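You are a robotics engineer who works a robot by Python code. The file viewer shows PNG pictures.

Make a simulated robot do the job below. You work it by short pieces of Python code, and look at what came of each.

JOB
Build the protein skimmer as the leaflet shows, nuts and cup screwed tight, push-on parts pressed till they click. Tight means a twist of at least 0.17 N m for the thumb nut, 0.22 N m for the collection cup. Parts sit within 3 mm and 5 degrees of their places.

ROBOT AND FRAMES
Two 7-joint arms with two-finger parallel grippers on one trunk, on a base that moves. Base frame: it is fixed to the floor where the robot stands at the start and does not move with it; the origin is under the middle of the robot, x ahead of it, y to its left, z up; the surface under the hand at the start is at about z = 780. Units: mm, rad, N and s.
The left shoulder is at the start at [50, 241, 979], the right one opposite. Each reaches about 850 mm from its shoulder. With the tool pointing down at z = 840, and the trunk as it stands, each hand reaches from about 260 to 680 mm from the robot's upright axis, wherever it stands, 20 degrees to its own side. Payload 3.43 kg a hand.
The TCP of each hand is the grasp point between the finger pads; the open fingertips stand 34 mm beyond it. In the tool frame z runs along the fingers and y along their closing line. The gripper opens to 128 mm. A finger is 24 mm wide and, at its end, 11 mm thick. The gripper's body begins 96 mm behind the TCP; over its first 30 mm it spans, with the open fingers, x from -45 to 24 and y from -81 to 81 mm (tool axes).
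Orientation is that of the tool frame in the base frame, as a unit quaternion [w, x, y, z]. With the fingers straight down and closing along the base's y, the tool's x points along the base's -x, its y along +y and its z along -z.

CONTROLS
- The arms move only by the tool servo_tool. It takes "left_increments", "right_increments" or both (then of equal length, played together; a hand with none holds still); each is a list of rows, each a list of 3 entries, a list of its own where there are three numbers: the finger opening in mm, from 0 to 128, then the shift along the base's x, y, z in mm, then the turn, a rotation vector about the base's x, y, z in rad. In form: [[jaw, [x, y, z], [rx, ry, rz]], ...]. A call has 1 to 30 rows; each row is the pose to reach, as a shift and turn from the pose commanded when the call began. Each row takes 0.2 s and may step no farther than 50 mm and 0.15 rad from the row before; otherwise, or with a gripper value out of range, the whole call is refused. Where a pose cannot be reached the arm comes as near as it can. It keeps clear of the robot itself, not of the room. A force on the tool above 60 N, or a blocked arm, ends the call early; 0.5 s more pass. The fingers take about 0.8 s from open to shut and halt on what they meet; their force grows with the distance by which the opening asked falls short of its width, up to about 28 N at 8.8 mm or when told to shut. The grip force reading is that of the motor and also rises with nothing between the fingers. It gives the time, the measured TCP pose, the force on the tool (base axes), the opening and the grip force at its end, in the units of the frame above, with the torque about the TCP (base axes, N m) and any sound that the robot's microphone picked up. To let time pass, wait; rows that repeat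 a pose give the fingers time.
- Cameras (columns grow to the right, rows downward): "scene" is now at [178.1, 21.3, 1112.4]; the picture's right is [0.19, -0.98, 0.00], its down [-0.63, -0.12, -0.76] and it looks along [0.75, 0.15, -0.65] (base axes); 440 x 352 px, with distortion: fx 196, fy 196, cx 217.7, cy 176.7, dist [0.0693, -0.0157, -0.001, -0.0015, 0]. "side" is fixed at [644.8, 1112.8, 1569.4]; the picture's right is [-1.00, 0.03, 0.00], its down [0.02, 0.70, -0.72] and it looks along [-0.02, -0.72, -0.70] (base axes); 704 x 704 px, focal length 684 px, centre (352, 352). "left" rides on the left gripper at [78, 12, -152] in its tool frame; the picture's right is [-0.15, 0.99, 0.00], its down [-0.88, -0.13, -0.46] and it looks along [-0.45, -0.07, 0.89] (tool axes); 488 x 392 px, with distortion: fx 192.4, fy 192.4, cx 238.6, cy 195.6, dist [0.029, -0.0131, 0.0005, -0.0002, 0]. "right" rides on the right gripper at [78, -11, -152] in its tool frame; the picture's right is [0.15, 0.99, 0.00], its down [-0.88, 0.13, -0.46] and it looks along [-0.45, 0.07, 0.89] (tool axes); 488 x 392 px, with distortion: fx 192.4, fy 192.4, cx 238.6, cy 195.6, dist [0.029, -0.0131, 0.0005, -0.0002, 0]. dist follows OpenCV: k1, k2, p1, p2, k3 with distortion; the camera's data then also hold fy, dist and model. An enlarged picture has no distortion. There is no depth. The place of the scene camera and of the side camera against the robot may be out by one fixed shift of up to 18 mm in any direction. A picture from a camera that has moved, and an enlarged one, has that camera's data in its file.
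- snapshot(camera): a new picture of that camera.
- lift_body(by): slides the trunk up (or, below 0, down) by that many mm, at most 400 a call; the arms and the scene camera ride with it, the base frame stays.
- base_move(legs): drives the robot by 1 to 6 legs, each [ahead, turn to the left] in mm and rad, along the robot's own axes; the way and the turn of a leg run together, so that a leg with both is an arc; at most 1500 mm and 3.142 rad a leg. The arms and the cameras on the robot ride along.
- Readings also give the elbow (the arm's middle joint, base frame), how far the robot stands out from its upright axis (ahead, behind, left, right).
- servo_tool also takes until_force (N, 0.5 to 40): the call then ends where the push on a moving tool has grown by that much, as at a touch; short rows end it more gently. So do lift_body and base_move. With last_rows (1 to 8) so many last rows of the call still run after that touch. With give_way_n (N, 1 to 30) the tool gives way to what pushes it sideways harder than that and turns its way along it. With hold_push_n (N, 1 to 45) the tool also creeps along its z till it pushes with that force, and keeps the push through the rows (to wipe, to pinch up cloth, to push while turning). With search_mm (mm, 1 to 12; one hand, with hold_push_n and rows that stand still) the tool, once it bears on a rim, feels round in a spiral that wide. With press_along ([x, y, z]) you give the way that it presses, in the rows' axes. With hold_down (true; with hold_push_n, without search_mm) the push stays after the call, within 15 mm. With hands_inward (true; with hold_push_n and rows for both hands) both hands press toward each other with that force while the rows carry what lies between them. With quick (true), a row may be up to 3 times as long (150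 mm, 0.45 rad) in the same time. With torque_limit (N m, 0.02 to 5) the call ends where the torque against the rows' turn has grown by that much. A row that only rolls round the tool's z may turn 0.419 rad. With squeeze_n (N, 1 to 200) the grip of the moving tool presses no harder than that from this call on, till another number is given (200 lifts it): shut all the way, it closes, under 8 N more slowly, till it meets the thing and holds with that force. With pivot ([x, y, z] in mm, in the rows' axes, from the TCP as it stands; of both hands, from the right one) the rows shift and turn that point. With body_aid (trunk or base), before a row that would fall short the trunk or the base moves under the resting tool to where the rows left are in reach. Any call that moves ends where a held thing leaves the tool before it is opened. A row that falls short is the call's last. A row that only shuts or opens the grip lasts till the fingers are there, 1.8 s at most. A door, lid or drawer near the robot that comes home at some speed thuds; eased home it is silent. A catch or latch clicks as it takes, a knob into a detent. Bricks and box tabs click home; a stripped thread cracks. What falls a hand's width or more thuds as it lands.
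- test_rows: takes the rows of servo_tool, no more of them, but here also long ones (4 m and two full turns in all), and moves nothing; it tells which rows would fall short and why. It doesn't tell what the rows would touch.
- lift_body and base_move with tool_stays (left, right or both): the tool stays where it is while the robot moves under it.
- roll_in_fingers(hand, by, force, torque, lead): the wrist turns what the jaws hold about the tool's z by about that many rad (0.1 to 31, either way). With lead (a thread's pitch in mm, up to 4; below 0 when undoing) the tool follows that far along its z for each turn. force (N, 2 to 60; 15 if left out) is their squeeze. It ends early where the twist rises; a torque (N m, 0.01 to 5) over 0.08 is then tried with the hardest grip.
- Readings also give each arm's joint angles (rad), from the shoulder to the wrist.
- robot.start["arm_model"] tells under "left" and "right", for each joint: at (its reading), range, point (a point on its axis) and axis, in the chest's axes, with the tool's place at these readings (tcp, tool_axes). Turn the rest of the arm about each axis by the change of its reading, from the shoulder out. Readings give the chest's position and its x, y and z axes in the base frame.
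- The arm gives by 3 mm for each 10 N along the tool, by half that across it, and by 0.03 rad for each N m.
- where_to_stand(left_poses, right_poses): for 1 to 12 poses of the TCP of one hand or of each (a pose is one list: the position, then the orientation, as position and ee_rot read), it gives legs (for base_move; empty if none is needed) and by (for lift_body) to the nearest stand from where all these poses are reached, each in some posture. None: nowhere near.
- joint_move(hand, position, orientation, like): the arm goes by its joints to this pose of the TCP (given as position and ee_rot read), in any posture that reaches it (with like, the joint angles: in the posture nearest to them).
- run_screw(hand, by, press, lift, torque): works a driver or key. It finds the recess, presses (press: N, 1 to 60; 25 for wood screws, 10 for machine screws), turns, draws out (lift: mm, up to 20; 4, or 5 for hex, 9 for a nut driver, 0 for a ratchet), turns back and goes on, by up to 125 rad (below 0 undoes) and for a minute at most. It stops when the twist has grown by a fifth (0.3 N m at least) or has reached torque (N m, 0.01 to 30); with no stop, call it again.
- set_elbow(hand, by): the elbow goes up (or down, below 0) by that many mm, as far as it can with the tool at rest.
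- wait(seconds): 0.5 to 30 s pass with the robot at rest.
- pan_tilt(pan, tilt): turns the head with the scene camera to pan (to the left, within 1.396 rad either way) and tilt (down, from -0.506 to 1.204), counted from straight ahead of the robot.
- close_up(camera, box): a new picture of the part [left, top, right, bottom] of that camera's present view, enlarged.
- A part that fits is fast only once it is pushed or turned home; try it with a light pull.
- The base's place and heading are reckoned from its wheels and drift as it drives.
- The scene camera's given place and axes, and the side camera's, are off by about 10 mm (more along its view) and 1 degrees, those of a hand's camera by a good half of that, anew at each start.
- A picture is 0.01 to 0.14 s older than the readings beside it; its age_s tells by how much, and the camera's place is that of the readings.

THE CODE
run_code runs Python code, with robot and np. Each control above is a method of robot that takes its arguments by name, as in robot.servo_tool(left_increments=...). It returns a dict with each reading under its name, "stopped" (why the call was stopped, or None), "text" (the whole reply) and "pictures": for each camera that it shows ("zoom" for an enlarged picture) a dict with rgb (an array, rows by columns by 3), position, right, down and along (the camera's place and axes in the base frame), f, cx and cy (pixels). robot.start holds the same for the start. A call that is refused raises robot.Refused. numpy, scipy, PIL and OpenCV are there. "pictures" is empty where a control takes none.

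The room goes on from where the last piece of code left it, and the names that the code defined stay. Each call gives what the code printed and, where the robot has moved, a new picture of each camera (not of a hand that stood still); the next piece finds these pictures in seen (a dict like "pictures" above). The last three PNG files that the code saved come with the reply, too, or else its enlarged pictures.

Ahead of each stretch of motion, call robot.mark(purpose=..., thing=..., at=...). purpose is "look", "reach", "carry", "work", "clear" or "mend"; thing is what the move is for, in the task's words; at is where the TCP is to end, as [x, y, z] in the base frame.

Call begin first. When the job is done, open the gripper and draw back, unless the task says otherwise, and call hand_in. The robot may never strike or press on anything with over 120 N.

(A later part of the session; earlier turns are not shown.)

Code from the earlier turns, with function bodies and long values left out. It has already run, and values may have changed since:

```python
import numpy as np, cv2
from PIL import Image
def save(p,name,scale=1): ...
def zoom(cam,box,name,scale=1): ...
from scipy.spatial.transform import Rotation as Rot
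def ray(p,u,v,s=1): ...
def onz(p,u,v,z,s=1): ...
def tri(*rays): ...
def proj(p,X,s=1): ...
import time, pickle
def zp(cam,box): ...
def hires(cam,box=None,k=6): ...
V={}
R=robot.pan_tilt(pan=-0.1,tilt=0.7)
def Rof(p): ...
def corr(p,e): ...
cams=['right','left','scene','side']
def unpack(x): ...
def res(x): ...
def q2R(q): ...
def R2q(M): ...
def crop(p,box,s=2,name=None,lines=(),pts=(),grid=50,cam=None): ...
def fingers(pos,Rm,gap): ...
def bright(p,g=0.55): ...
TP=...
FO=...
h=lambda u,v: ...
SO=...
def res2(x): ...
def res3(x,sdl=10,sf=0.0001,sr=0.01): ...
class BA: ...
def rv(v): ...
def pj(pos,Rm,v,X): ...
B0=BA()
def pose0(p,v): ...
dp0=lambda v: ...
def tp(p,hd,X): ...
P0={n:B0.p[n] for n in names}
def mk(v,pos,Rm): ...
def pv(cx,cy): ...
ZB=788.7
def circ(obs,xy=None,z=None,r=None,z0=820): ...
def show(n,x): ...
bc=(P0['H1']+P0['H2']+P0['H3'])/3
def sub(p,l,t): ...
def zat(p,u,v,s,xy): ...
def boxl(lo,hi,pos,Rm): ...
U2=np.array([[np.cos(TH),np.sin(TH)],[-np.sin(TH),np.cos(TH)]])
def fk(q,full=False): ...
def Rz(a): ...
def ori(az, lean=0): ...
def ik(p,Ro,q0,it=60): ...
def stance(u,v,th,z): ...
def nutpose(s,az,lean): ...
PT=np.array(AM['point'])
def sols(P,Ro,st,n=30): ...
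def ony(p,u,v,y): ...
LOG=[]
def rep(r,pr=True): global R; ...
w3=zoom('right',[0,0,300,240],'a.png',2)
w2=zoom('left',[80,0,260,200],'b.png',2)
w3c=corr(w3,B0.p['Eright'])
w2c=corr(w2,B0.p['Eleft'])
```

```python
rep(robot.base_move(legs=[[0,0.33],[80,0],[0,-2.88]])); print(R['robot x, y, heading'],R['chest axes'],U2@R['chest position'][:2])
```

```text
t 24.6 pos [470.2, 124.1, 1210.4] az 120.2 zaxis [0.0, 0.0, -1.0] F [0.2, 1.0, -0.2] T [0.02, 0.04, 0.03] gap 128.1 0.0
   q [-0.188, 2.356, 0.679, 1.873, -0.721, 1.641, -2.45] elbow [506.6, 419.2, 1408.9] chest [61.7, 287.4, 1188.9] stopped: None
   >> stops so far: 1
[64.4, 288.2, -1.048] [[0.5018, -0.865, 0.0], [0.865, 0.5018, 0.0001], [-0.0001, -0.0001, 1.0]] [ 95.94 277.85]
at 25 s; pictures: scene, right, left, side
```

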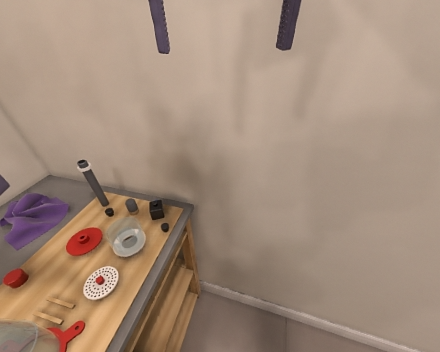

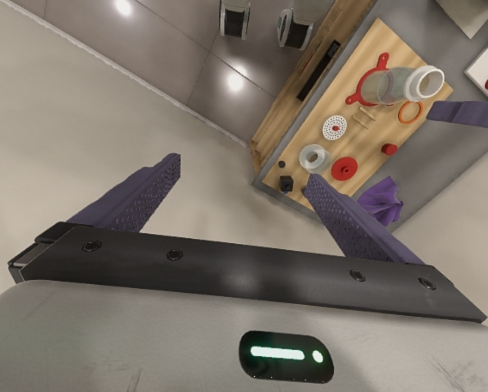

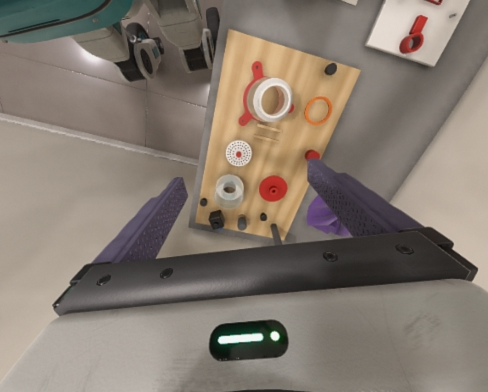

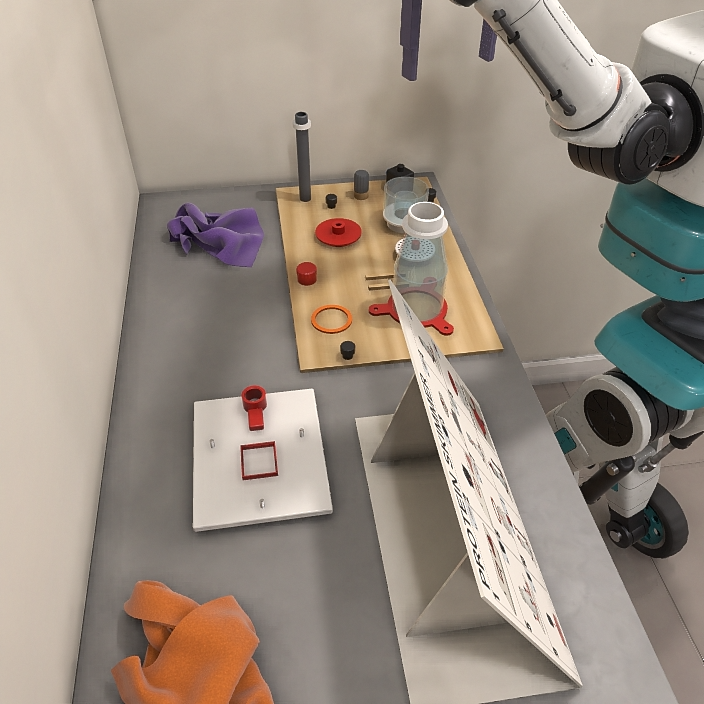

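```python
from scipy.spatial import ConvexHull
from scipy.ndimage import map_coordinates
def ringv(r,z,x=0,y=0,n=48):
    a=np.arange(n)*2*np.pi/n; r=r*(1+(np.pi/n)**2/3)
    return np.stack([x+r*np.cos(a),y+r*np.sin(a),np.full(n,float(z))],1)
def rev(prof,x=0,y=0,n=48): return np.vstack([ringv(r,z,x,y,n) for r,z in prof])
_d=np.array([[np.cos(a)*np.cos(e),np.sin(a)*np.cos(e),np.sin(e)] for a in np.linspace(0,np.pi/2,4) for e in (0,.52,1.05)]+[[0,0,1]])
_sg=np.array([[a,b,c] for a in(-1,1) for b in(-1,1) for c in(-1,1)])
def rbox(lx,ly,z0,z1,r=0,x=0,y=0):
    h=np.array([lx/2,ly/2,(z1-z0)/2]); c=np.array([x,y,(z0+z1)/2])
    if r==0: return _sg*h+c
    return (_sg[:,None,:]*((h-r)+r*_d)[None]).reshape(-1,3)+c
A3=np.radians([0,120,240])
# pieces: (kind, vertices); kind s: solid, outline used; o: only hides; t: clear, outline used; e: rim line
SH={
'board':([336,555.4],lambda s:[('s',rbox(s[0],s[1],-8,0))]),
'plate':([217.3,182,3,-19.5,53.5,48.7,9,18,22,-109,73.4,16,3,12.7,14],lambda s:[('s',rbox(s[0],s[1],-s[14],0,s[2],x=s[3])),('s',rbox(s[4],s[5],0,s[6])),('s',rev([(s[7],0),(s[7],s[8])],x=s[9])),('o',rbox(36,23,0,11,x=-75))]+[('s',rev([(s[12],0),(s[12],s[11]-1.2),(s[12]-1,s[11])],s[10]*np.cos(a),s[10]*np.sin(a),16)) for a in A3]),
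'pump':([45,40,49,4,7.7,59.5],lambda s:[('s',rbox(s[0],s[1],0,s[2],s[3])),('s',rev([(s[4],s[2]),(s[4],s[5]-1.5),(s[4]-1.3,s[5])],n=24)),('o',rbox(16,26,16,42,x=28))]),
'bub':([37.75,16.3,19.7,8,33.5],lambda s:[('s',rev([(s[0],s[1]),(s[0],s[2])])),('s',rev([(s[3],s[2]),(s[3],s[4]-1),(s[3]-1,s[4])],n=24))]),
'body':([52,7.3,73.5,12.3,3.6,35.5,172,178,28,198.4,24.5,43],lambda s:[('s',rev([(s[0],0),(s[0],s[1])])),('s',rev([(s[5],s[6]),(s[5],s[7])])),('s',rev([(s[8],s[7]),(s[8],s[9]-1.5),(s[8]-1.3,s[9])])),('e',ringv(s[10],s[9]))]+[('s',rev([(s[3],0),(s[3],s[1])],s[2]*np.cos(a),s[2]*np.sin(a),24)) for a in A3]+[('e',ringv(s[4],s[1],s[2]*np.cos(a),s[2]*np.sin(a),24)) for a in A3]+[('o',rbox(26,22,0,s[1],x=58)@Rz(a).T) for a in A3]),
'nut':([11.9,10,24.3,8.7],lambda s:[('s',rev([(s[0],s[1]),(s[0],s[2]-1.2),(s[0]-1,s[2])],n=24)),('s',rev([(s[3],0),(s[3],s[1])],n=24))]),
'ring':([35.3,4,28.35],lambda s:[('t',rev([(s[0],0),(s[0],s[1])]))]),
'cup':([43.5,20.5,24.8,34,43.3,82],lambda s:[('s',rev([(s[0],s[1]),(s[0],s[2])])),('s',rev([(s[3],0),(s[3],s[1])])),('t',rev([(s[4],s[2]),(s[4],s[5])]))]),
'lid':([46,7.4,11.5,13,27],lambda s:[('s',rev([(s[0],s[1]),(s[0],s[2])])),('o',rev([(s[3],s[2]),(s[3],s[4])],n=24)),('e',ringv(s[3],s[4]))]),
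'sil':([15.7,16,56.7,3.2],lambda s:[('s',rev([(s[0],s[1]),(s[0],s[2]-s[3]),(s[0]-s[3],s[2])],n=24)),('o',rev([(15.5,0),(15.5,s[1])],n=24))]),
'pipe':([12.1,189,18,165.2,175.4],lambda s:[('s',rev([(s[0],0),(s[0],s[1]-1.5),(s[0]-1.3,s[1])],n=24)),('s',rev([(s[2],s[3]),(s[2],s[4])],n=24))]),
'knob':([17.8,18.5,27.3],lambda s:[('s',rev([(s[0],0),(s[1],s[2]/2),(s[1],s[2]-1.3),(s[1]-1.2,s[2])],n=32))])}
kind=lambda o:o.split('_')[0].rstrip('ABC')
B=BA()
for k,(s,f) in SH.items(): B.par('S'+k,s,1.0)
def oR(p): return rv([p[3],p[4],0])@Rz(p[5])
def overts(p,o):
    P=p['P'+o]; Rm=oR(P); return [(t,v@Rm.T+P[:3]) for t,v in SH[kind(o)][1](p['S'+kind(o)])]
def newobj(o,x,y,z,yaw=0,sig=None,tilt=(0,0)):
    B.p['P'+o]=np.array([x,y,z,tilt[0],tilt[1],yaw],float)
    if sig is None: sig=[20,20,0.02,1e-4,1e-4,0.2 if kind(o) in('board','plate','pump','body') else 1e-4]
    B.par('P'+o,B.p['P'+o].copy(),sig)
bcen=np.mean([P0[n] for n in('FR','FL','BR','BL')],0)
newobj('board',*bcen[:2],ZB,0.1206,[.02,.02,.02,1e-5,1e-5,1e-5])
newobj('plate',743.76,530.95,795.3,np.radians(97.55),[20,20,2,1e-4,1e-4,.2])
newobj('pump',492.4,-189.7,ZB,np.radians(-52)); newobj('bub',*P0['bub'][:2],ZB); newobj('body',*bc[:2],ZB,np.radians(5.8))
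for n in('nutA','nutB','lid','sil','pipe','knob'): newobj(n,*P0[n][:2],ZB)
newobj('nutC',615.5,317,ZB);newobj('ring',641.1,227.1,ZB);newobj('cup',492.4,-62.4,ZB)
SCENE=['board','plate','pump','bub','body','nutA','nutB','nutC','ring','cup','lid','sil','pipe','knob']
for c in cams: B.par('E'+c,B0.p['E'+c].copy(),[5,5,7,.008,.008,.008] if c in('left','right') else [12,12,16,.014,.014,.014],np.zeros(6))
B.par('G0',np.zeros(4),[5,5,5,.01]);B.par('G1',np.zeros(4),[30,30,3,.06])
LEAF=np.array([[562,436,1037],[517,851,1037],[420,423,781],[375,838,781],[598,490,781],[560,800,781.]])
def regview(v,ep,same=None):
    V[v]['R']=Rof(V[v]); V[v]['G']='G0' if V[v]['cam']=='side' else ep
    V[v]['N']='Ns' if V[v]['cam']=='side' else 'N'+(same or v)
    if same is None and V[v]['cam']!='side': B.p.pop(V[v]['N'],None)
    B.par(V[v]['N'],np.zeros(6),{'scene':[4,4,4,.005,.005,.005],'side':[.01]*3+[1e-5]*3}.get(V[v]['cam'],[1.5,1.5,1.5,.003,.003,.003]))
    V[v]['g']=cv2.GaussianBlur(np.sqrt(V[v]['rgb'].astype(np.float32)/255)*255,(0,0),0.8)
vdeps=lambda v:['E'+V[v]['cam'],V[v]['N'],V[v]['G']]
def vpose(p,v):
    w=V[v]; e=p['E'+w['cam']]+p[w['N']]; g=p[w['G']]; Rg=Rz(g[3])
    return Rg@(w['position']+w['R']@e[:3])+g[:3], Rg@w['R']@rv(e[3:])
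def cam(v): return mk(v,*vpose(B.p,v))
def handpieces(pos,Rm,gap):
    L=[rbox(50,126,-150,-94)]+[rbox(26,13,0,35,y=sg*(gap/2+6)) for sg in(-1,1)]+[rbox(28,21,-96,2,y=sg*(gap/2+10)) for sg in(-1,1)]+[rbox(22,42,-142,-102,x=-35),rev([(38,-280),(38,-150)],n=12)]
    return [v@Rm.T+pos for v in L]
def hidden(X,o,eqs):
    D=o-X; Ln=np.linalg.norm(D,axis=1); D=D/Ln[:,None]; out=np.zeros(len(X),bool)
    for eq in eqs:
        a=D@eq[:,:3].T; b=-(X@eq[:,:3].T+eq[:,3]); t=b/np.where(np.abs(a)<1e-9,1e-9,a)
        t0=np.where(a<0,t,-1e9).max(1); t1=np.where(a>=0,t,1e9).min(1)
        out|=np.minimum(t1,Ln)>np.maximum(t0,1.0)
    return out
def samples(v,scene,extra=(),step=5):
    w=V[v]; pos,Rm=vpose(B.p,v); H,W=w['rgb'].shape[:2]
    allp=[(o,i,t,X) for o in scene for i,(t,X) in enumerate(overts(B.p,o))]
    eq={(o,i):np.unique(ConvexHull(X).equations.round(6),axis=0) for o,i,t,X in allp if t in 'so'}
    ex=[ConvexHull(X).equations for X in list(extra)+list(w.get('occ',[]))+[LEAF]]
    out={}
    for o,i,t,X in allp:
        if t=='o' or ((X-pos)@Rm[:,2]).min()<10: continue
        uv=pj(pos,Rm,w,X); loop=np.arange(len(X)) if t=='e' else ConvexHull(uv).vertices
        a=loop;b=np.roll(loop,-1); ln=np.linalg.norm(uv[b]-uv[a],axis=1); cs=np.r_[0,np.cumsum(ln)]
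        n=int(np.clip(cs[-1]/step,16,400 if o=='board' else 140)); ss_=(np.arange(n)+.5)*cs[-1]/n; k=np.searchsorted(cs,ss_)-1; f=(ss_-cs[k])/ln[k]
        a=a[k];b=b[k]; da=(X[a]-pos)@Rm[:,2];db=(X[b]-pos)@Rm[:,2]; f=f*da/(f*da+(1-f)*db)
        Y=X[a]*(1-f[:,None])+X[b]*f[:,None]; u=pj(pos,Rm,w,Y); tg=(uv[b]-uv[a])/ln[k][:,None]; nr=tg[:,::-1]*[1,-1]
        ok=(u[:,0]>10)&(u[:,0]<W-10)&(u[:,1]>10)&(u[:,1]<H-10)
        if not ok.any(): continue
        ok[ok]=~hidden(Y[ok],pos,[e for kk,e in eq.items() if kk!=(o,i)]+ex)
        if ok.sum()>2: out.setdefault(o,[]).append(dict(i=i,a=a[ok],b=b[ok],f=f[ok],u=u[ok],n=nr[ok]))
    return out
def profile(v,u,n,wd,ds=0.5):
    d=np.arange(-wd-1,wd+1.01,ds); Q=(u[:,None,:]+n[:,None,:]*d[None,:,None]).astype(np.float32); tg=n[:,::-1]*[1,-1]
    I=sum(cv2.remap(V[v]['g'],(Q[...,0]+k*tg[:,:1]).astype(np.float32),(Q[...,1]+k*tg[:,1:]).astype(np.float32),cv2.INTER_LINEAR,borderMode=cv2.BORDER_REPLICATE) for k in(-1.2,0,1.2))/3
    m=int(round(1/ds)); G=np.linalg.norm(I[:,2*m:]-I[:,:-2*m],axis=2)/2
    return d[m:-m],G
def measure(v,scene,use=None,wide=0,wd=3,sig=1.5,extra=(),thr=4):
    S=samples(v,scene,extra); V[v].setdefault('m',{}); info={}
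    for o,L in S.items():
        if use is not None and o not in use: continue
        u=np.vstack([l['u'] for l in L]); n=np.vstack([l['n'] for l in L]); sh=np.zeros(2)
        B.b.pop((v,o),None); V[v]['m'].pop(o,None)
        if len(u)<8: continue
        if wide:
            d,G=profile(v,u,n,int(wide*1.5)+2,1.0); G=np.minimum(G,25); g=np.arange(-wide,wide+1); T=np.array([[a,b] for a in g for b in g])
            idx=np.round(T@n.T-d[0]).astype(int); sc_=G[np.arange(len(u))[None],idx].mean(1); sh=T[np.argmax(sc_)]
        d,G=profile(v,u+sh,n,wd); j=np.argmax(G*(1-0.3*(d/wd)**2),1); ar=np.arange(len(u)); jj=np.clip(j,1,len(d)-2)
        g0,g1,g2=G[ar,jj-1],G[ar,jj],G[ar,jj+1]; ok=(j==jj)&(g1>thr)&(g0+g2<2*g1)
        dd=d[jj]+0.5*np.clip(0.5*(g0-g2)/np.minimum(g0-2*g1+g2,-1e-6),-1,1); m=u+sh+n*dd[:,None]
        if ok.sum()<6: continue
        offs=np.cumsum([0]+[len(X) for t,X in overts(B.p,o)])
        a=np.concatenate([l['a']+offs[l['i']] for l in L])[ok]; b=np.concatenate([l['b']+offs[l['i']] for l in L])[ok]; f=np.concatenate([l['f'] for l in L])[ok][:,None]
        def fn(p,v=v,o=o,a=a,b=b,f=f,m=m[ok],n=n[ok],cache={}):
            s=p['S'+kind(o)]; key=s.tobytes()
            if cache.get('k')!=key:
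                X=np.vstack([x for t,x in SH[kind(o)][1](s)]); cache['k']=key; cache['Y']=X[a]*(1-f)+X[b]*f
            P=p['P'+o]
            return np.sum((pj(*vpose(p,v),V[v],cache['Y']@oR(P).T+P[:3])-m)*n,1)/sig
        B.add((v,o),vdeps(v)+['P'+o,'S'+kind(o)],fn); V[v]['m'][o]=m[ok]; info[o]=(int(ok.sum()),len(u),sh.tolist())
    return info
def overlay(v,scene,box=None,s=None,name=None,meas=False,g=0.7,extra=()):
    H,W=V[v]['rgb'].shape[:2]; S=samples(v,scene,extra)
    if isinstance(box,(str,tuple)):
        os_=[box] if isinstance(box,str) else box
        uv=np.vstack([proj(cam(v),X) for o in os_ for t,X in overts(B.p,o)]); box=np.r_[np.maximum(uv.min(0)-40,0),np.minimum(uv.max(0)+40,[W,H])]
    if box is None: box=[0,0,W,H]
    box=[int(round(x)) for x in box]
    if s is None: s=min(1200/(box[2]-box[0]),900/(box[3]-box[1]),3)
    im=crop(bright(V[v],g),box,s,grid=0)
    for o,L in S.items():
        for u in (V[v].get('m',{}).get(o,[]) if meas else np.vstack([l['u'] for l in L])):
            cv2.circle(im,tuple(np.int32(np.round(((u-box[:2]+.5)*s-.5)*16))),14,(0,255,0),-1,cv2.LINE_AA,4)
    if name: Image.fromarray(im).save(name)
    return im
def shoot(v,camn,box=None,k=6,ep=None,same=None):
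    V[v]=hires(camn,box,k); V[v]['state']=LOG[-1]; regview(v,ep or EP,same)
    V[v]['occ']=sum([handpieces(Rz(B.p[EP][3])@np.array(R[h+'_position'])+B.p[EP][:3],Rz(B.p[EP][3])@q2R(R[h+'_ee_rot']),R[h+'_finger_gap']) for h in('left','right')],[])
EP='G1'
for v in('r0','l0','s0','h0','h1','l1','r1','h2'):
    regview(v,'G0'); s_=V[v].get('state',robot.start)
    V[v]['occ']=sum([handpieces(np.array(s_[h+'_position']),q2R(s_[h+'_ee_rot']),128) for h in('left','right')],[])
    if 'N'+v in B0.p: B.p['N'+v]=B0.p['N'+v].copy()
B.p['Nh2']=B0.p['Nh1'].copy()
shoot('l2','left',[170,0,470,260])
overlay('r1',SCENE,name='a.png');overlay('s0',SCENE,[100,600,2100,3250],name='b.png',s=0.45);overlay('l2',SCENE,name='c.png')
```

```text
at 25 s; pictures: a.png, b.png, c.png
```

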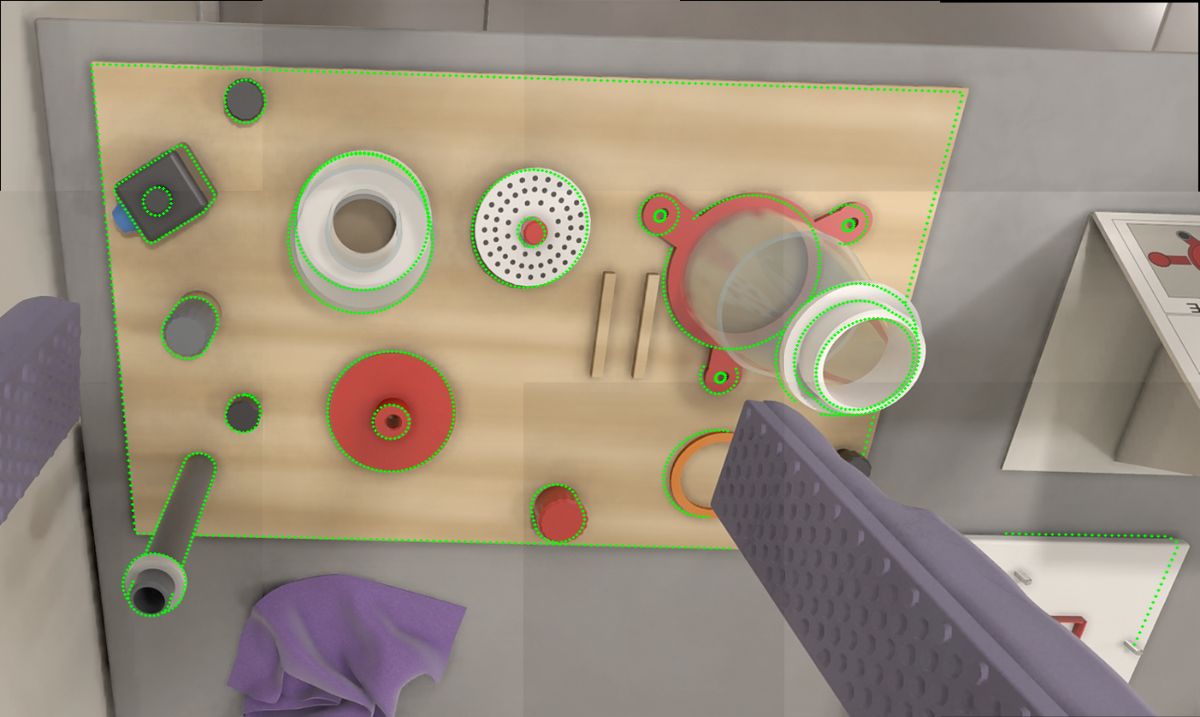

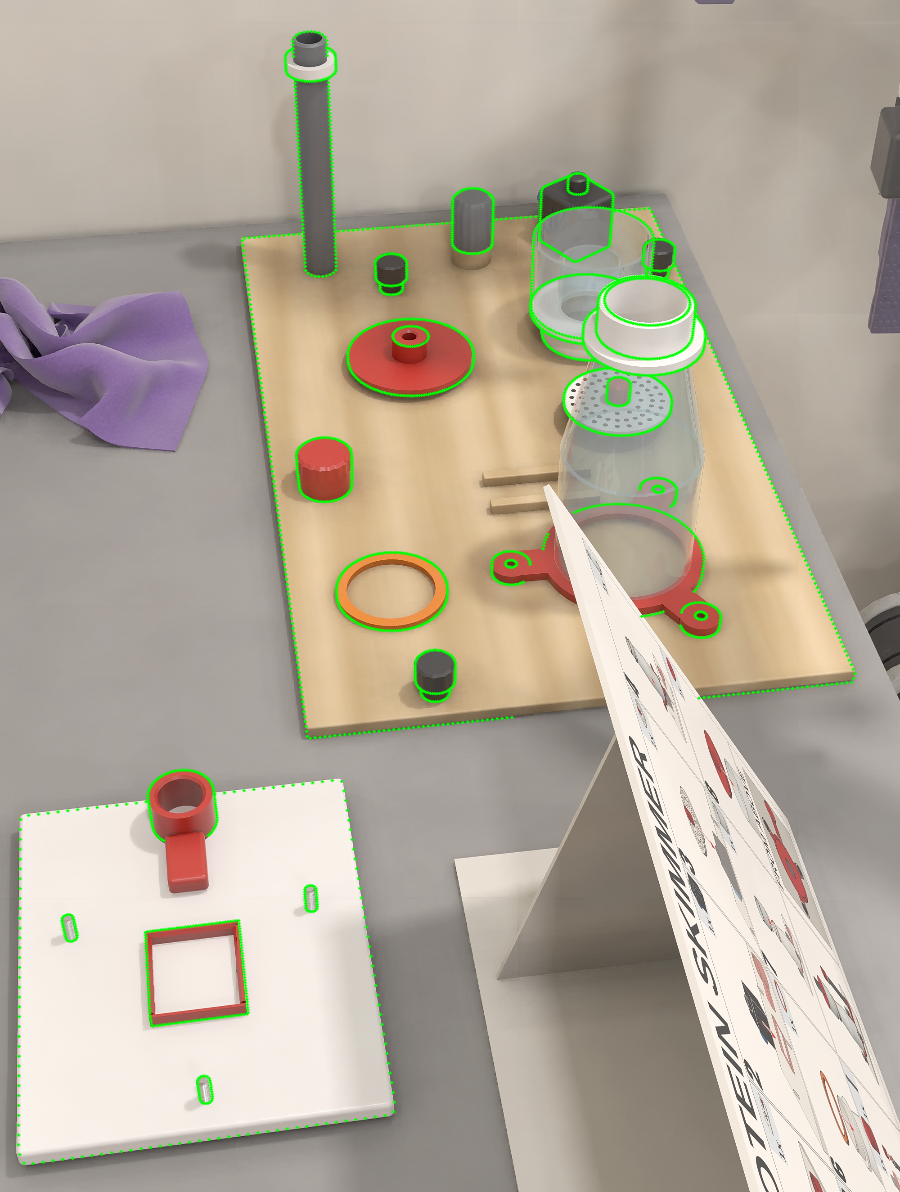

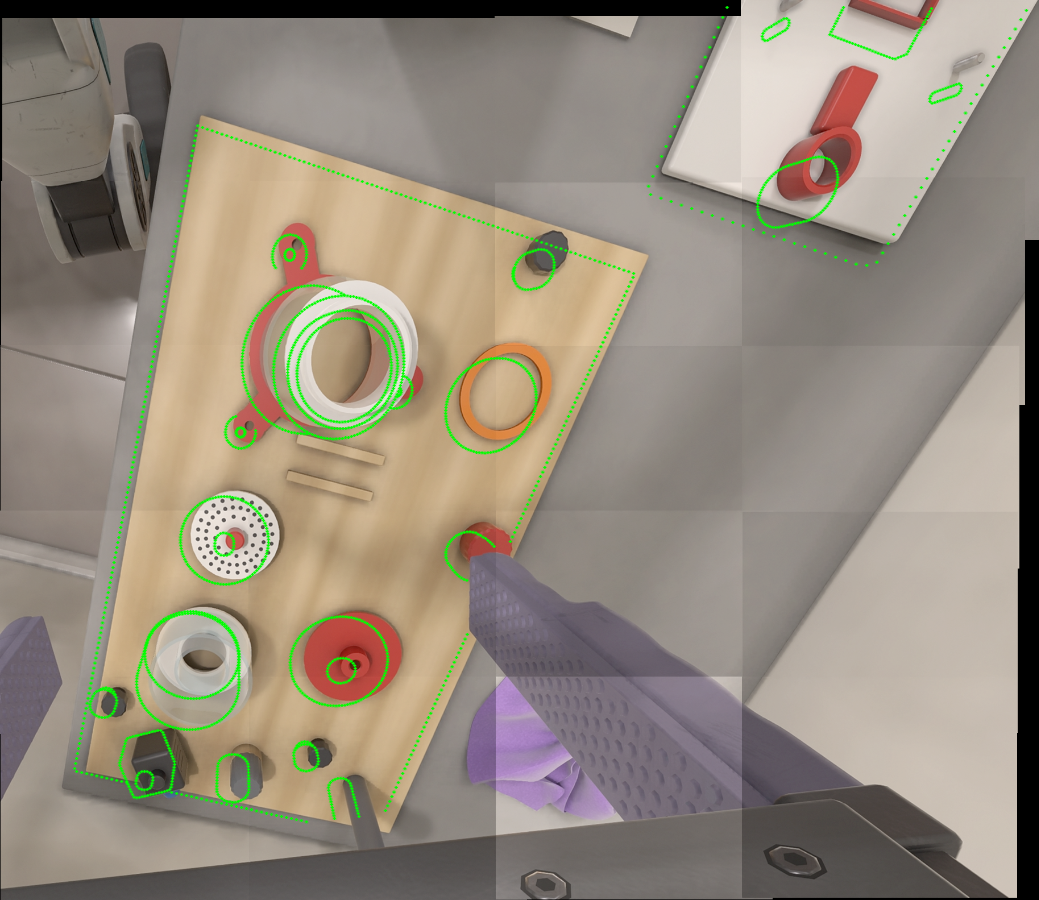

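```python
shoot('r2','right',[240,10,488,245]); shoot('h3','scene',[0,150,200,352])
t0=time.time()
VS=['r0','l0','s0','h0','h1','l1','r1','h2','l2','r2','h3']
for v in VS: measure(v,SCENE,use=[o for o in SCENE if o not in('board','cup')],wide=60 if V[v]['G']=='G1' else 14,wd=4,sig=4)
print(B.solve(6),B.worst(),time.time()-t0)
for wd in (7,4):
    for v in VS: measure(v,SCENE,wd=wd,sig=1.0)
    print(B.solve(5,c=1),B.worst(),time.time()-t0)
def dump(pref):
    for n in B.p:
        if n.startswith(pref):
            x=B.p[n].copy()
            if n[0] in 'ENPG': x[3:]=np.degrees(x[3:])
            print(n,x)
dump(('E','N','G','P','S'))
overlay('l2',SCENE,name='a.png');overlay('r2',SCENE,name='b.png')
```

```text
3786.895333392349 [(23.7, ('h3', 'knob')), (17.6, ('h3', 'nutB')), (4.4, ('h3', 'pipe')), (2.1, ('l2', 'nutC')), (1.3, ('r2', 'sil')), (1.3, ('h3', 'body'))] 2.937011480331421
17834.79878930388 [(3.9, ('h3', 'nutB')), (3.6, ('r2', 'body')), (3.4, ('r2', 'nutC')), (3.2, ('h3', 'board')), (3.2, ('h3', 'nutA')), (3.1, ('r1', 'cup'))] 5.255440711975098
7712.934665154965 [(3.4, ('r2', 'nutC')), (2.5, ('l1', 'lid')), (2.1, ('r2', 'board')), (1.7, ('l0', 'board')), (1.6, ('l0', 'body')), (1.6, ('h0', 'board'))] 7.57362699508667
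Sboard [336.33 555.04]
Splate [ 220.21  182.62    2.85  -18.83   54.77   48.71    7.81   17.7    23.96 -107.06   73.43   15.66    2.91   12.7    11.97]
Spump [46.36 40.7  47.46  3.73  7.51 60.64]
Sbub [37.67 14.64 18.58  7.83 33.2 ]
Sbody [ 52.44   6.35  73.41  12.81   3.7   35.71 170.95 176.95  27.75 198.79  23.72  43.  ]
Snut [12.01 11.01 24.3   8.59]
Sring [34.96  5.05 28.35]
Scup [43.73 20.23 23.96 34.46 43.72 81.68]
Slid [45.41  6.59 11.31 12.91 27.05]
Ssil [15.52 16.24 56.81  4.58]
Spipe [ 12.07 188.34  17.8  164.95 173.09]
Sknob [17.47 18.19 27.64]
Pboard [558.8   50.96 788.63  -0.     0.     6.91]
Pplate [744.9  530.59 795.17   0.     0.    97.24]
Ppump [ 491.56 -188.91  788.68   -0.      0.    -51.67]
Pbub [481.05  48.36 788.7   -0.    -0.     0.  ]
Pbody [491.05 200.82 788.74   0.    -0.     5.73]
PnutA [ 430.46 -145.05  788.7     0.      0.     -0.  ]
PnutB [ 638.77 -128.08  788.7     0.      0.      0.  ]
Plid [625.96 -22.07 788.7    0.    -0.     0.  ]
Psil [ 574.93 -167.09  788.7    -0.     -0.      0.  ]
Ppipe [ 693.84 -157.77  788.72   -0.     -0.      0.  ]
Pknob [685.57 115.92 788.7    0.     0.     0.  ]
PnutC [615.91 317.5  788.71   0.     0.     0.  ]
Pring [641.45 228.63 788.73   0.     0.     0.  ]
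Pcup [492.03 -61.46 788.7   -0.    -0.     0.  ]
Eright [-4.49  4.43 10.94 -0.01 -0.12 -0.19]
Eleft [-6.33  3.27  1.81  0.22 -0.19 -0.34]
Escene [-3.54  2.27 -8.94  0.13  0.2   0.72]
Eside [ 9.52 -5.17  0.71 -0.17  0.17 -0.09]
G0 [-0.6  -0.7   1.28 -0.01]
G1 [-8.69  2.68  0.07 -1.13]
Nr0 [-0.43  0.07 -1.19 -0.02  0.02 -0.03]
Nl0 [-1.32 -0.05 -2.11  0.02  0.01 -0.03]
Ns [ 0. -0.  0. -0.  0. -0.]
Nh0 [-1.93 -4.43  6.09  0.02  0.02  0.02]
Nh1 [-2.74  0.61 -2.08  0.01  0.01  0.02]
Nl1 [ 0.11 -0.03  1.57  0.04  0.02 -0.  ]
Nr1 [-0.31  0.17  1.98 -0.06 -0.05  0.02]
Nh2 [-2.61  1.75 -1.03  0.    0.01  0.03]
Nl2 [ 0.64  0.37  0.62 -0.04 -0.06 -0.02]
Nr2 [ 0.34  0.17 -0.28  0.08  0.01 -0.02]
Nh3 [ 6.89  2.32 -3.54 -0.02 -0.02  0.02]
at 25 s; pictures: a.png, b.png
```

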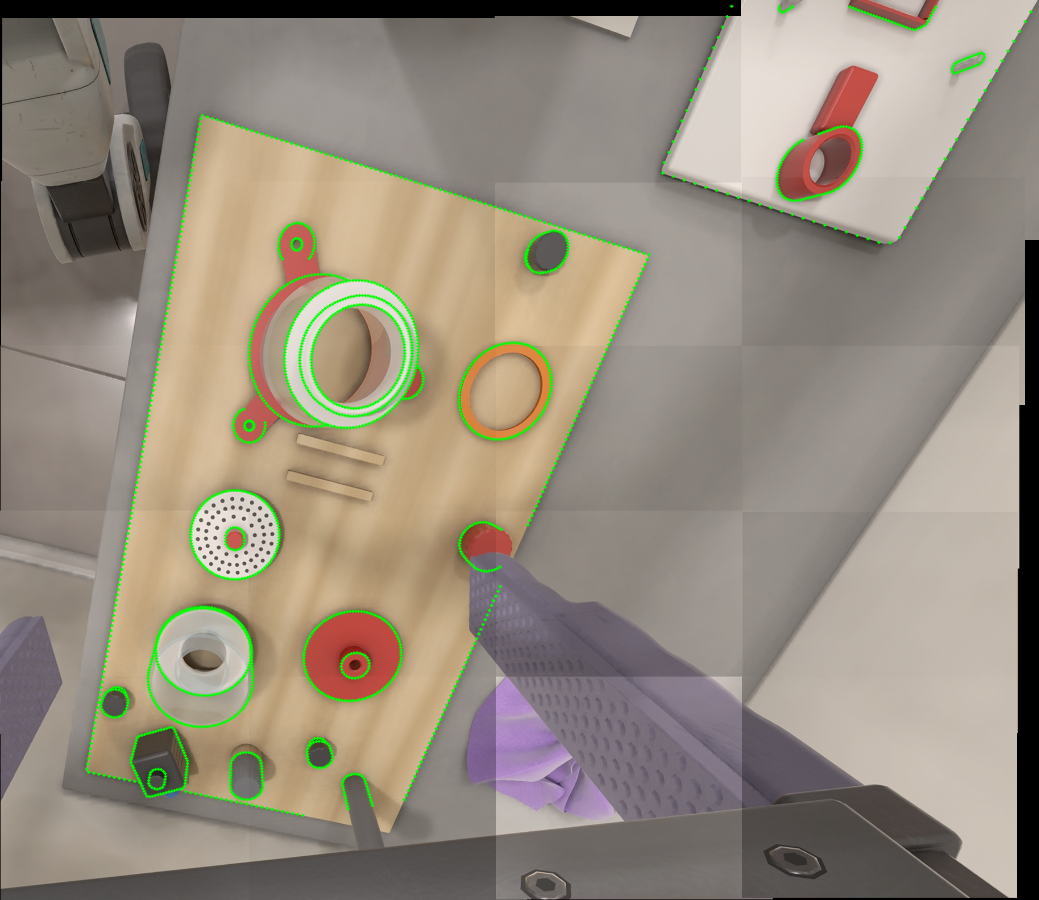

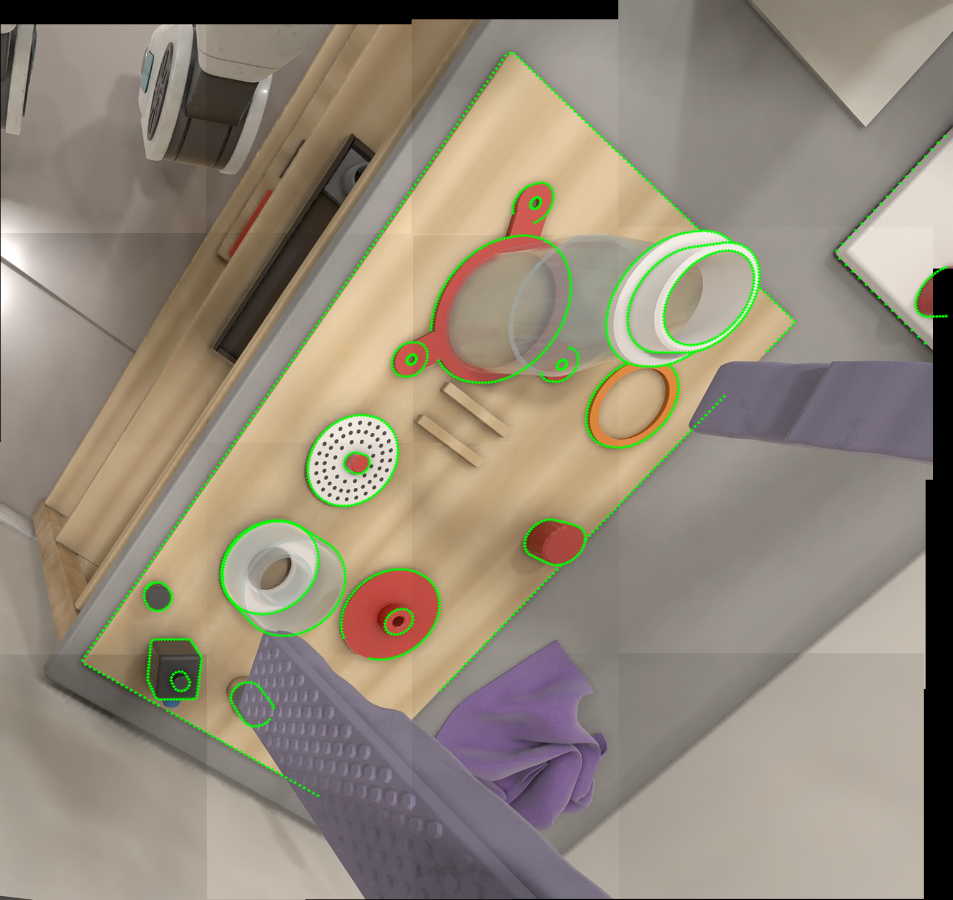

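```python
for k in SH: B.par('S'+k,B.p['S'+k].copy(),3.0)
B.par('Sboard',[340,560],0.15)
for o in SCENE[1:]: B.pr['P'+o][1][:2]=200
# hand-eye: tool frame in the camera's frame
Rn={h:V[v]['R'].T@TP[h][1] for h,v in(('left','l0'),('right','r0'))}
B.par('Hleft',[75,5,-154,0,0,0],[20,20,20,.02,.02,.02]);B.par('Hright',[70,-16,-146,0,0,0],[20,20,20,.02,.02,.02])
B.par('fg',[0.8,12],[0.7,0.4]); B.par('sc',[24,-103,52,29],20)
def toolW(p,v):
    h=V[v]['cam']; pos,Rm=vpose(p,v); Rt=Rm@Rn[h]@rv(p['H'+h][3:]); return pos-Rt@p['H'+h][:3],Rt
own={'left':'l0','right':'r0'}
regview('h1b','G0',same='h1')
def tw(p,hd,X): a,b=toolW(p,own[hd]); return a+b@X
for v,hd,sx,sy,uv in FO:
    B.add((v,hd,'f',sx,sy),vdeps(v)+vdeps(own[hd])+['fg','H'+hd],lambda p,v=v,hd=hd,sx=sx,sy=sy,uv=uv:(pj(*vpose(p,v),V[v],tw(p,hd,[sx*p['fg'][1],sy*(64+p['fg'][0]),34]))-uv)/1.0)
for v,hd,i,sy,uv in SO:
    B.add((v,hd,'s',i,sy),vdeps(v)+vdeps(own[hd])+['sc','H'+hd],lambda p,v=v,hd=hd,i=i,sy=sy,uv=uv:(pj(*vpose(p,v),V[v],tw(p,hd,[p['sc'][0],sy*p['sc'][2+i],p['sc'][1]]))-uv)/2)
def r2w(pos,Rm=None):
    g=B.p[EP]; return (Rz(g[3])@np.array(pos)+g[:3]) if Rm is None else (Rz(g[3])@np.array(pos)+g[:3],Rz(g[3])@Rm)
def setocc(v):
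    s_=V[v].get('state',robot.start); g=B.p[V[v]['G'] if V[v]['cam']!='side' else ('G0' if v=='s0' else EP)]; V[v]['occ']=[]
    for h in('left','right'):
        a,b=toolW(B.p,v) if V[v]['cam']==h else (Rz(g[3])@np.array(s_[h+'_position'])+g[:3],Rz(g[3])@q2R(s_[h+'_ee_rot']))
        V[v]['occ']+=handpieces(a,b,s_[h+'_finger_gap'])
print(B.solve(6,c=1))
for wd in (3,2.5):
    for v in VS: setocc(v); measure(v,SCENE,wd=wd,sig=1.0)
    print(B.solve(8,c=1),B.worst())
dump(('E','N','G','P','S','H','fg','sc'))
print(B.sd('Hleft'))
for v in('l0','l1','l2','r0','r1','r2'):
    a,b=toolW(B.p,v); s_=V[v].get('state',robot.start); g=B.p[V[v]['G']]; h=V[v]['cam']
    print(v,a-(Rz(g[3])@s_[h+'_position']+g[:3]),np.degrees(Rot.from_matrix(b@(Rz(g[3])@q2R(s_[h+'_ee_rot'])).T).as_rotvec()))
```

```text
7712.910428072713
5281.220425101923 [(3.3, ('r2', 'nutC')), (1.8, ('l0', 'board')), (1.7, ('r2', 'board')), (1.7, ('h0', 'left', 'f', 1, -1)), (1.7, ('s0', 'left', 'f', 1, -1)), (1.4, ('l0', 'body'))]
4240.235292131337 [(3.3, ('r2', 'nutC')), (2.0, ('h0', 'left', 'f', 1, -1)), (1.8, ('l0', 'board')), (1.7, ('s0', 'left', 'f', 1, -1)), (1.4, ('l0', 'body')), (1.2, ('h1b', 'right', 'f', 1, -1))]
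Sboard [339.62 560.2 ]
Splate [ 222.56  184.45    3.03  -19.02   55.38   49.2     7.85   17.88   24.14 -108.15   74.17   15.75    2.97   12.7    12.1 ]
Spump [46.96 41.14 47.97  3.94  7.62 61.22]
Sbub [38.03 14.74 18.72  7.89 33.44]
Sbody [ 52.94   6.36  74.13  12.92   3.74  36.05 172.56 178.62  28.02 200.65  23.94  43.  ]
Snut [12.16 11.14 24.45  8.71]
Sring [35.38  4.91 28.35]
Scup [44.11 20.33 24.26 34.85 44.08 82.49]
Slid [45.84  6.84 11.38 13.03 27.25]
Ssil [15.67 16.37 57.6   4.93]
Spipe [ 12.2  190.21  18.03 166.51 174.63]
Sknob [17.67 18.39 27.81]
Pboard [558.8   50.96 788.65  -0.     0.     6.91]
Pplate [746.69 535.33 795.08   0.     0.    97.26]
Ppump [ 491.02 -191.11  788.68   -0.      0.    -51.6 ]
Pbub [480.35  48.38 788.7   -0.    -0.     0.  ]
Pbody [490.41 202.28 788.73   0.    -0.     5.73]
PnutA [ 429.33 -146.87  788.7     0.      0.     -0.  ]
PnutB [ 639.62 -129.73  788.7     0.      0.     -0.  ]
Plid [626.68 -22.72 788.7    0.    -0.     0.  ]
Psil [ 575.18 -169.13  788.7    -0.     -0.     -0.  ]
Ppipe [ 695.27 -159.73  788.72   -0.     -0.      0.  ]
Pknob [686.84 116.62 788.7   -0.     0.    -0.  ]
PnutC [616.48 320.13 788.7    0.     0.     0.  ]
Pring [642.29 230.37 788.72   0.     0.    -0.  ]
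Pcup [491.48 -62.49 788.7    0.     0.     0.  ]
Eright [-6.14  6.31  6.98 -0.02 -0.12 -0.19]
Eleft [-4.93  3.94 -1.6   0.21 -0.2  -0.35]
Escene [ -2.99   0.89 -11.95   0.14   0.2    0.72]
Eside [  6.87  -2.98 -10.9   -0.17   0.18  -0.1 ]
G0 [-2.53 -0.1   2.27  0.  ]
G1 [-10.9    2.65   1.75  -1.12]
Nr0 [-0.55 -0.33 -0.4  -0.02  0.02 -0.03]
Nl0 [-1.28 -0.73 -1.09 -0.01  0.   -0.03]
Ns [ 0. -0. -0. -0.  0. -0.]
Nh0 [-4.03 -4.65  6.79  0.01  0.01  0.02]
Nh1 [-2.03  1.42 -1.71  0.01  0.02  0.02]
Nl1 [0.16 0.48 0.66 0.06 0.02 0.  ]
Nr1 [-0.44  0.75  1.05 -0.05 -0.05  0.02]
Nh2 [-1.97  1.11 -1.88  0.01  0.02  0.03]
Nl2 [ 0.67  0.61  0.35 -0.02 -0.05 -0.02]
Nr2 [ 0.44  0.15 -0.33  0.06  0.02 -0.01]
Nh3 [ 7.7   2.23 -3.95 -0.01 -0.02  0.02]
Hleft [  77.07    5.37 -155.97   -0.01   -0.      0.  ]
Hright [  69.52  -16.28 -149.95   -0.      0.      0.  ]
fg [ 1.04 11.9 ]
sc [  23.87 -105.62   53.48   29.35]
[1.15 0.12 0.46 0.   0.01 0.  ]
l0 [ 0.83 -0.34 -2.55] [0.02 0.1  0.2 ]
l1 [ 1.29 -0.6  -1.25] [-0.01  0.17  0.11]
l2 [ 1.96 -1.47 -0.92] [0.1  0.01 0.09]
r0 [ 3.07  0.27 -1.46] [0.07 0.02 0.01]
r1 [ 2.59 -1.38 -1.  ] [ 0.08  0.05 -0.02]
r2 [ 0.93 -2.93 -0.42] [0.03 0.14 0.16]
at 25 s; pictures: none, as the robot has not moved
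```

```python
def tietool(v):
    s_=V[v].get('state',robot.start); h=V[v]['cam']; pr=np.array(s_[h+'_position']); Rr=q2R(s_[h+'_ee_rot'])
    def fn(p):
        a,b=toolW(p,v); g=p[V[v]['G']]; M=b@(Rz(g[3])@Rr).T
        return np.r_[(a-Rz(g[3])@pr-g[:3])/1.5,np.array([M[2,1]-M[1,2],M[0,2]-M[2,0],M[1,0]-M[0,1]])/2/0.003]
    B.add((v,'tie'),vdeps(v)+['H'+h],fn)
for v in('l0','l1','l2','r0','r1','r2'): tietool(v)
B.b.pop(('r2','nutC'),None)
print(B.solve(6,c=1)); dump(('G','H','Eleft'))
def azlean(Rm):
    az=np.degrees(np.arctan2(Rm[1,1],Rm[0,1]))+90; return az,np.degrees(np.arcsin(Rm[2,0]))
CUR=None
def cur():
    if CUR is not None and CUR[0]==len(LOG): return CUR[1],CUR[2]
    return r2w(R['left_position'],q2R(R['left_ee_rot']))
JAW=128
def mkrows(wps,v=44,w=0.135,sm=2.0,hold=0):
    # wps: (pos, az, lean, jaw[, speed factor]) in the table-fixed frame; az continues from the present azimuth (nearest turn)
    p0,R0=cur(); az0,l0=azlean(R0); az0=az0+360*np.round((AZ-az0)/360)
    Eres=Rot.from_matrix(R0@ori(az0,l0).T).as_rotvec()
    K=[np.r_[p0,az0,l0,JAW,1]];T=[0]
    for wp in wps:
        k=np.r_[np.array(wp[0],float),[K[-1][3+i] if wp[1+i] is None else wp[1+i] for i in range(3)],0]; d=k-K[-1]; f=wp[4] if len(wp)>4 else 1
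        if wp[1] is None and wp[2] is None: k[6]=K[-1][6]
        T.append(T[-1]+max(np.linalg.norm(d[:3])/v,np.radians(np.hypot(d[3],d[4]))/w,0.05)/f); K.append(k)
    K=np.array(K);T=np.array(T); n=int(np.ceil(T[-1]+sm-1e-6)); rows=[]; Rg=Rz(B.p[EP][3]); last=np.zeros(3)
    for t in np.linspace(0,T[-1]+sm,n+1)[1:]:
        k=np.array([np.interp(np.linspace(t-sm,t,21),T,K[:,j]).mean() for j in range(7)])
        r_=Rot.from_matrix(rv(Eres*k[6])@ori(k[3],k[4])@R0.T).as_rotvec(); nr=np.linalg.norm(r_)
        if nr>1 and np.linalg.norm(r_*(1-2*np.pi/nr)-last)<np.linalg.norm(r_-last): r_=r_*(1-2*np.pi/nr)
        last=r_; rows.append([round(float(np.clip(k[5],0,128)),2),(Rg.T@(k[:3]-p0)).round(2).tolist(),(Rg.T@r_).round(4).tolist()])
    return rows+[rows[-1]]*hold,K[-1]
AZ=120.
def servo(rows,**kw):
    global JAW
    r=robot.servo_tool(left_increments=rows,**kw); JAW=rows[-1][0]; return rep(r)
def go(wps,v=44,w=0.135,sm=2.0,hold=0,test=False,**kw):
    global AZ
    rows,k=mkrows(wps,v,w,sm,hold)
    if test:
        print(len(rows),'rows:',robot.test_rows(left_increments=rows if len(rows)<=30 else rows[::-2][::-1])['text']); return
    assert len(rows)<=30,len(rows)
    r=servo(rows,**kw); AZ=k[3]; return r
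def studs():
    P=B.p['Pplate']; return [P[:3]+Rz(P[5]+a)@[B.p['Splate'][10],0,0] for a in A3]
S3,S2,S1=studs(); print(S1,S2,S3)
shd=r2w(np.array(R['chest position'])+np.array(R['chest axes']).T@[50,241,0]); print('shoulder',shd,U2@shd[:2])
go([([491,-191,1000],128.4,0,70),([491,-191,838],128.4,0,70)],test=True)
for az,ln in((-22,-10),(18,-10)):
    P,_=nutpose(S1,az,ln); go([(P+[0,0,300],az,ln,70),(P,az,ln,70)],test=True)
for n,(P,Ro) in dict(pump=([491,-191,838],ori(128)),sil=([575,-169,850],ori(128)),nutB=([640,-130,835],ori(128)),pipe=([695,-160,970],ori(128)),s1=nutpose(S1,-22,-10),s1b=nutpose(S1,18,-10),s3=nutpose(S3,57,-10)).items():
    print(n,np.linalg.norm(P-Ro@[0,0,236]-shd))
print(np.linalg.norm(fk([0,0,0,0.035,0,0,0],True)[2][5]-PT[1]))
```

```text
4208.584150912501
Eleft [-4.76  2.96 -3.36  0.21 -0.24 -0.27]
G0 [-0.5  -1.01  1.    0.09]
G1 [-9.91  0.09  0.89 -1.02]
Hleft [  76.77    5.35 -156.07   -0.01   -0.      0.  ]
Hright [  69.26  -16.26 -150.03   -0.      0.      0.  ]
[815.09 506.64 795.08] [687.66 490.42 795.08] [737.32 608.89 795.08]
shoulder [ 291.79  359.87 1189.81] [333.1  322.01]
15 rows: left hand would fall short: row 7, 8, 9, 10, 11, 12, 13, 14, 15 (row 7: joint 1, 2 at its end (1 is at the shoulder); short by 12.0 mm and 0.0 rad; another posture of the arm reaches the last pose; with body_aid the robot looks for a place from which the rows are in reach)
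28 rows: left hand would fall short: row 6, 7, 8, 9, 10, 11, 12, 13, 14, 15, 16, 17, 18, 19, 20, 21, 22, 23, 24, 25, 26, 27, 28 (row 6: joint 6, 7 at its end (1 is at the shoulder); short by 24.0 mm and 0.105 rad; another posture of the arm reaches the last pose; with body_aid the robot looks for a place from which the rows are in reach)
22 rows: left hand would fall short: row 5, 6, 7, 8, 9, 10, 11, 12, 13, 14, 15, 16, 17, 18, 19, 20, 21, 22 (row 5: joint 6, 7 at its end (1 is at the shoulder); short by 24.0 mm and 0.087 rad; another posture of the arm reaches the last pose; with body_aid the robot looks for a place from which the rows are in reach)
pump 597.1177778513178
sil 608.8375293555488
nutB 612.6453073942555
pipe 658.1027240979366
s1 590.7997362742334
s1b 599.4585047369665
s3 562.2415091556802
610.6016181622404
at 25 s; pictures: scene, side
```

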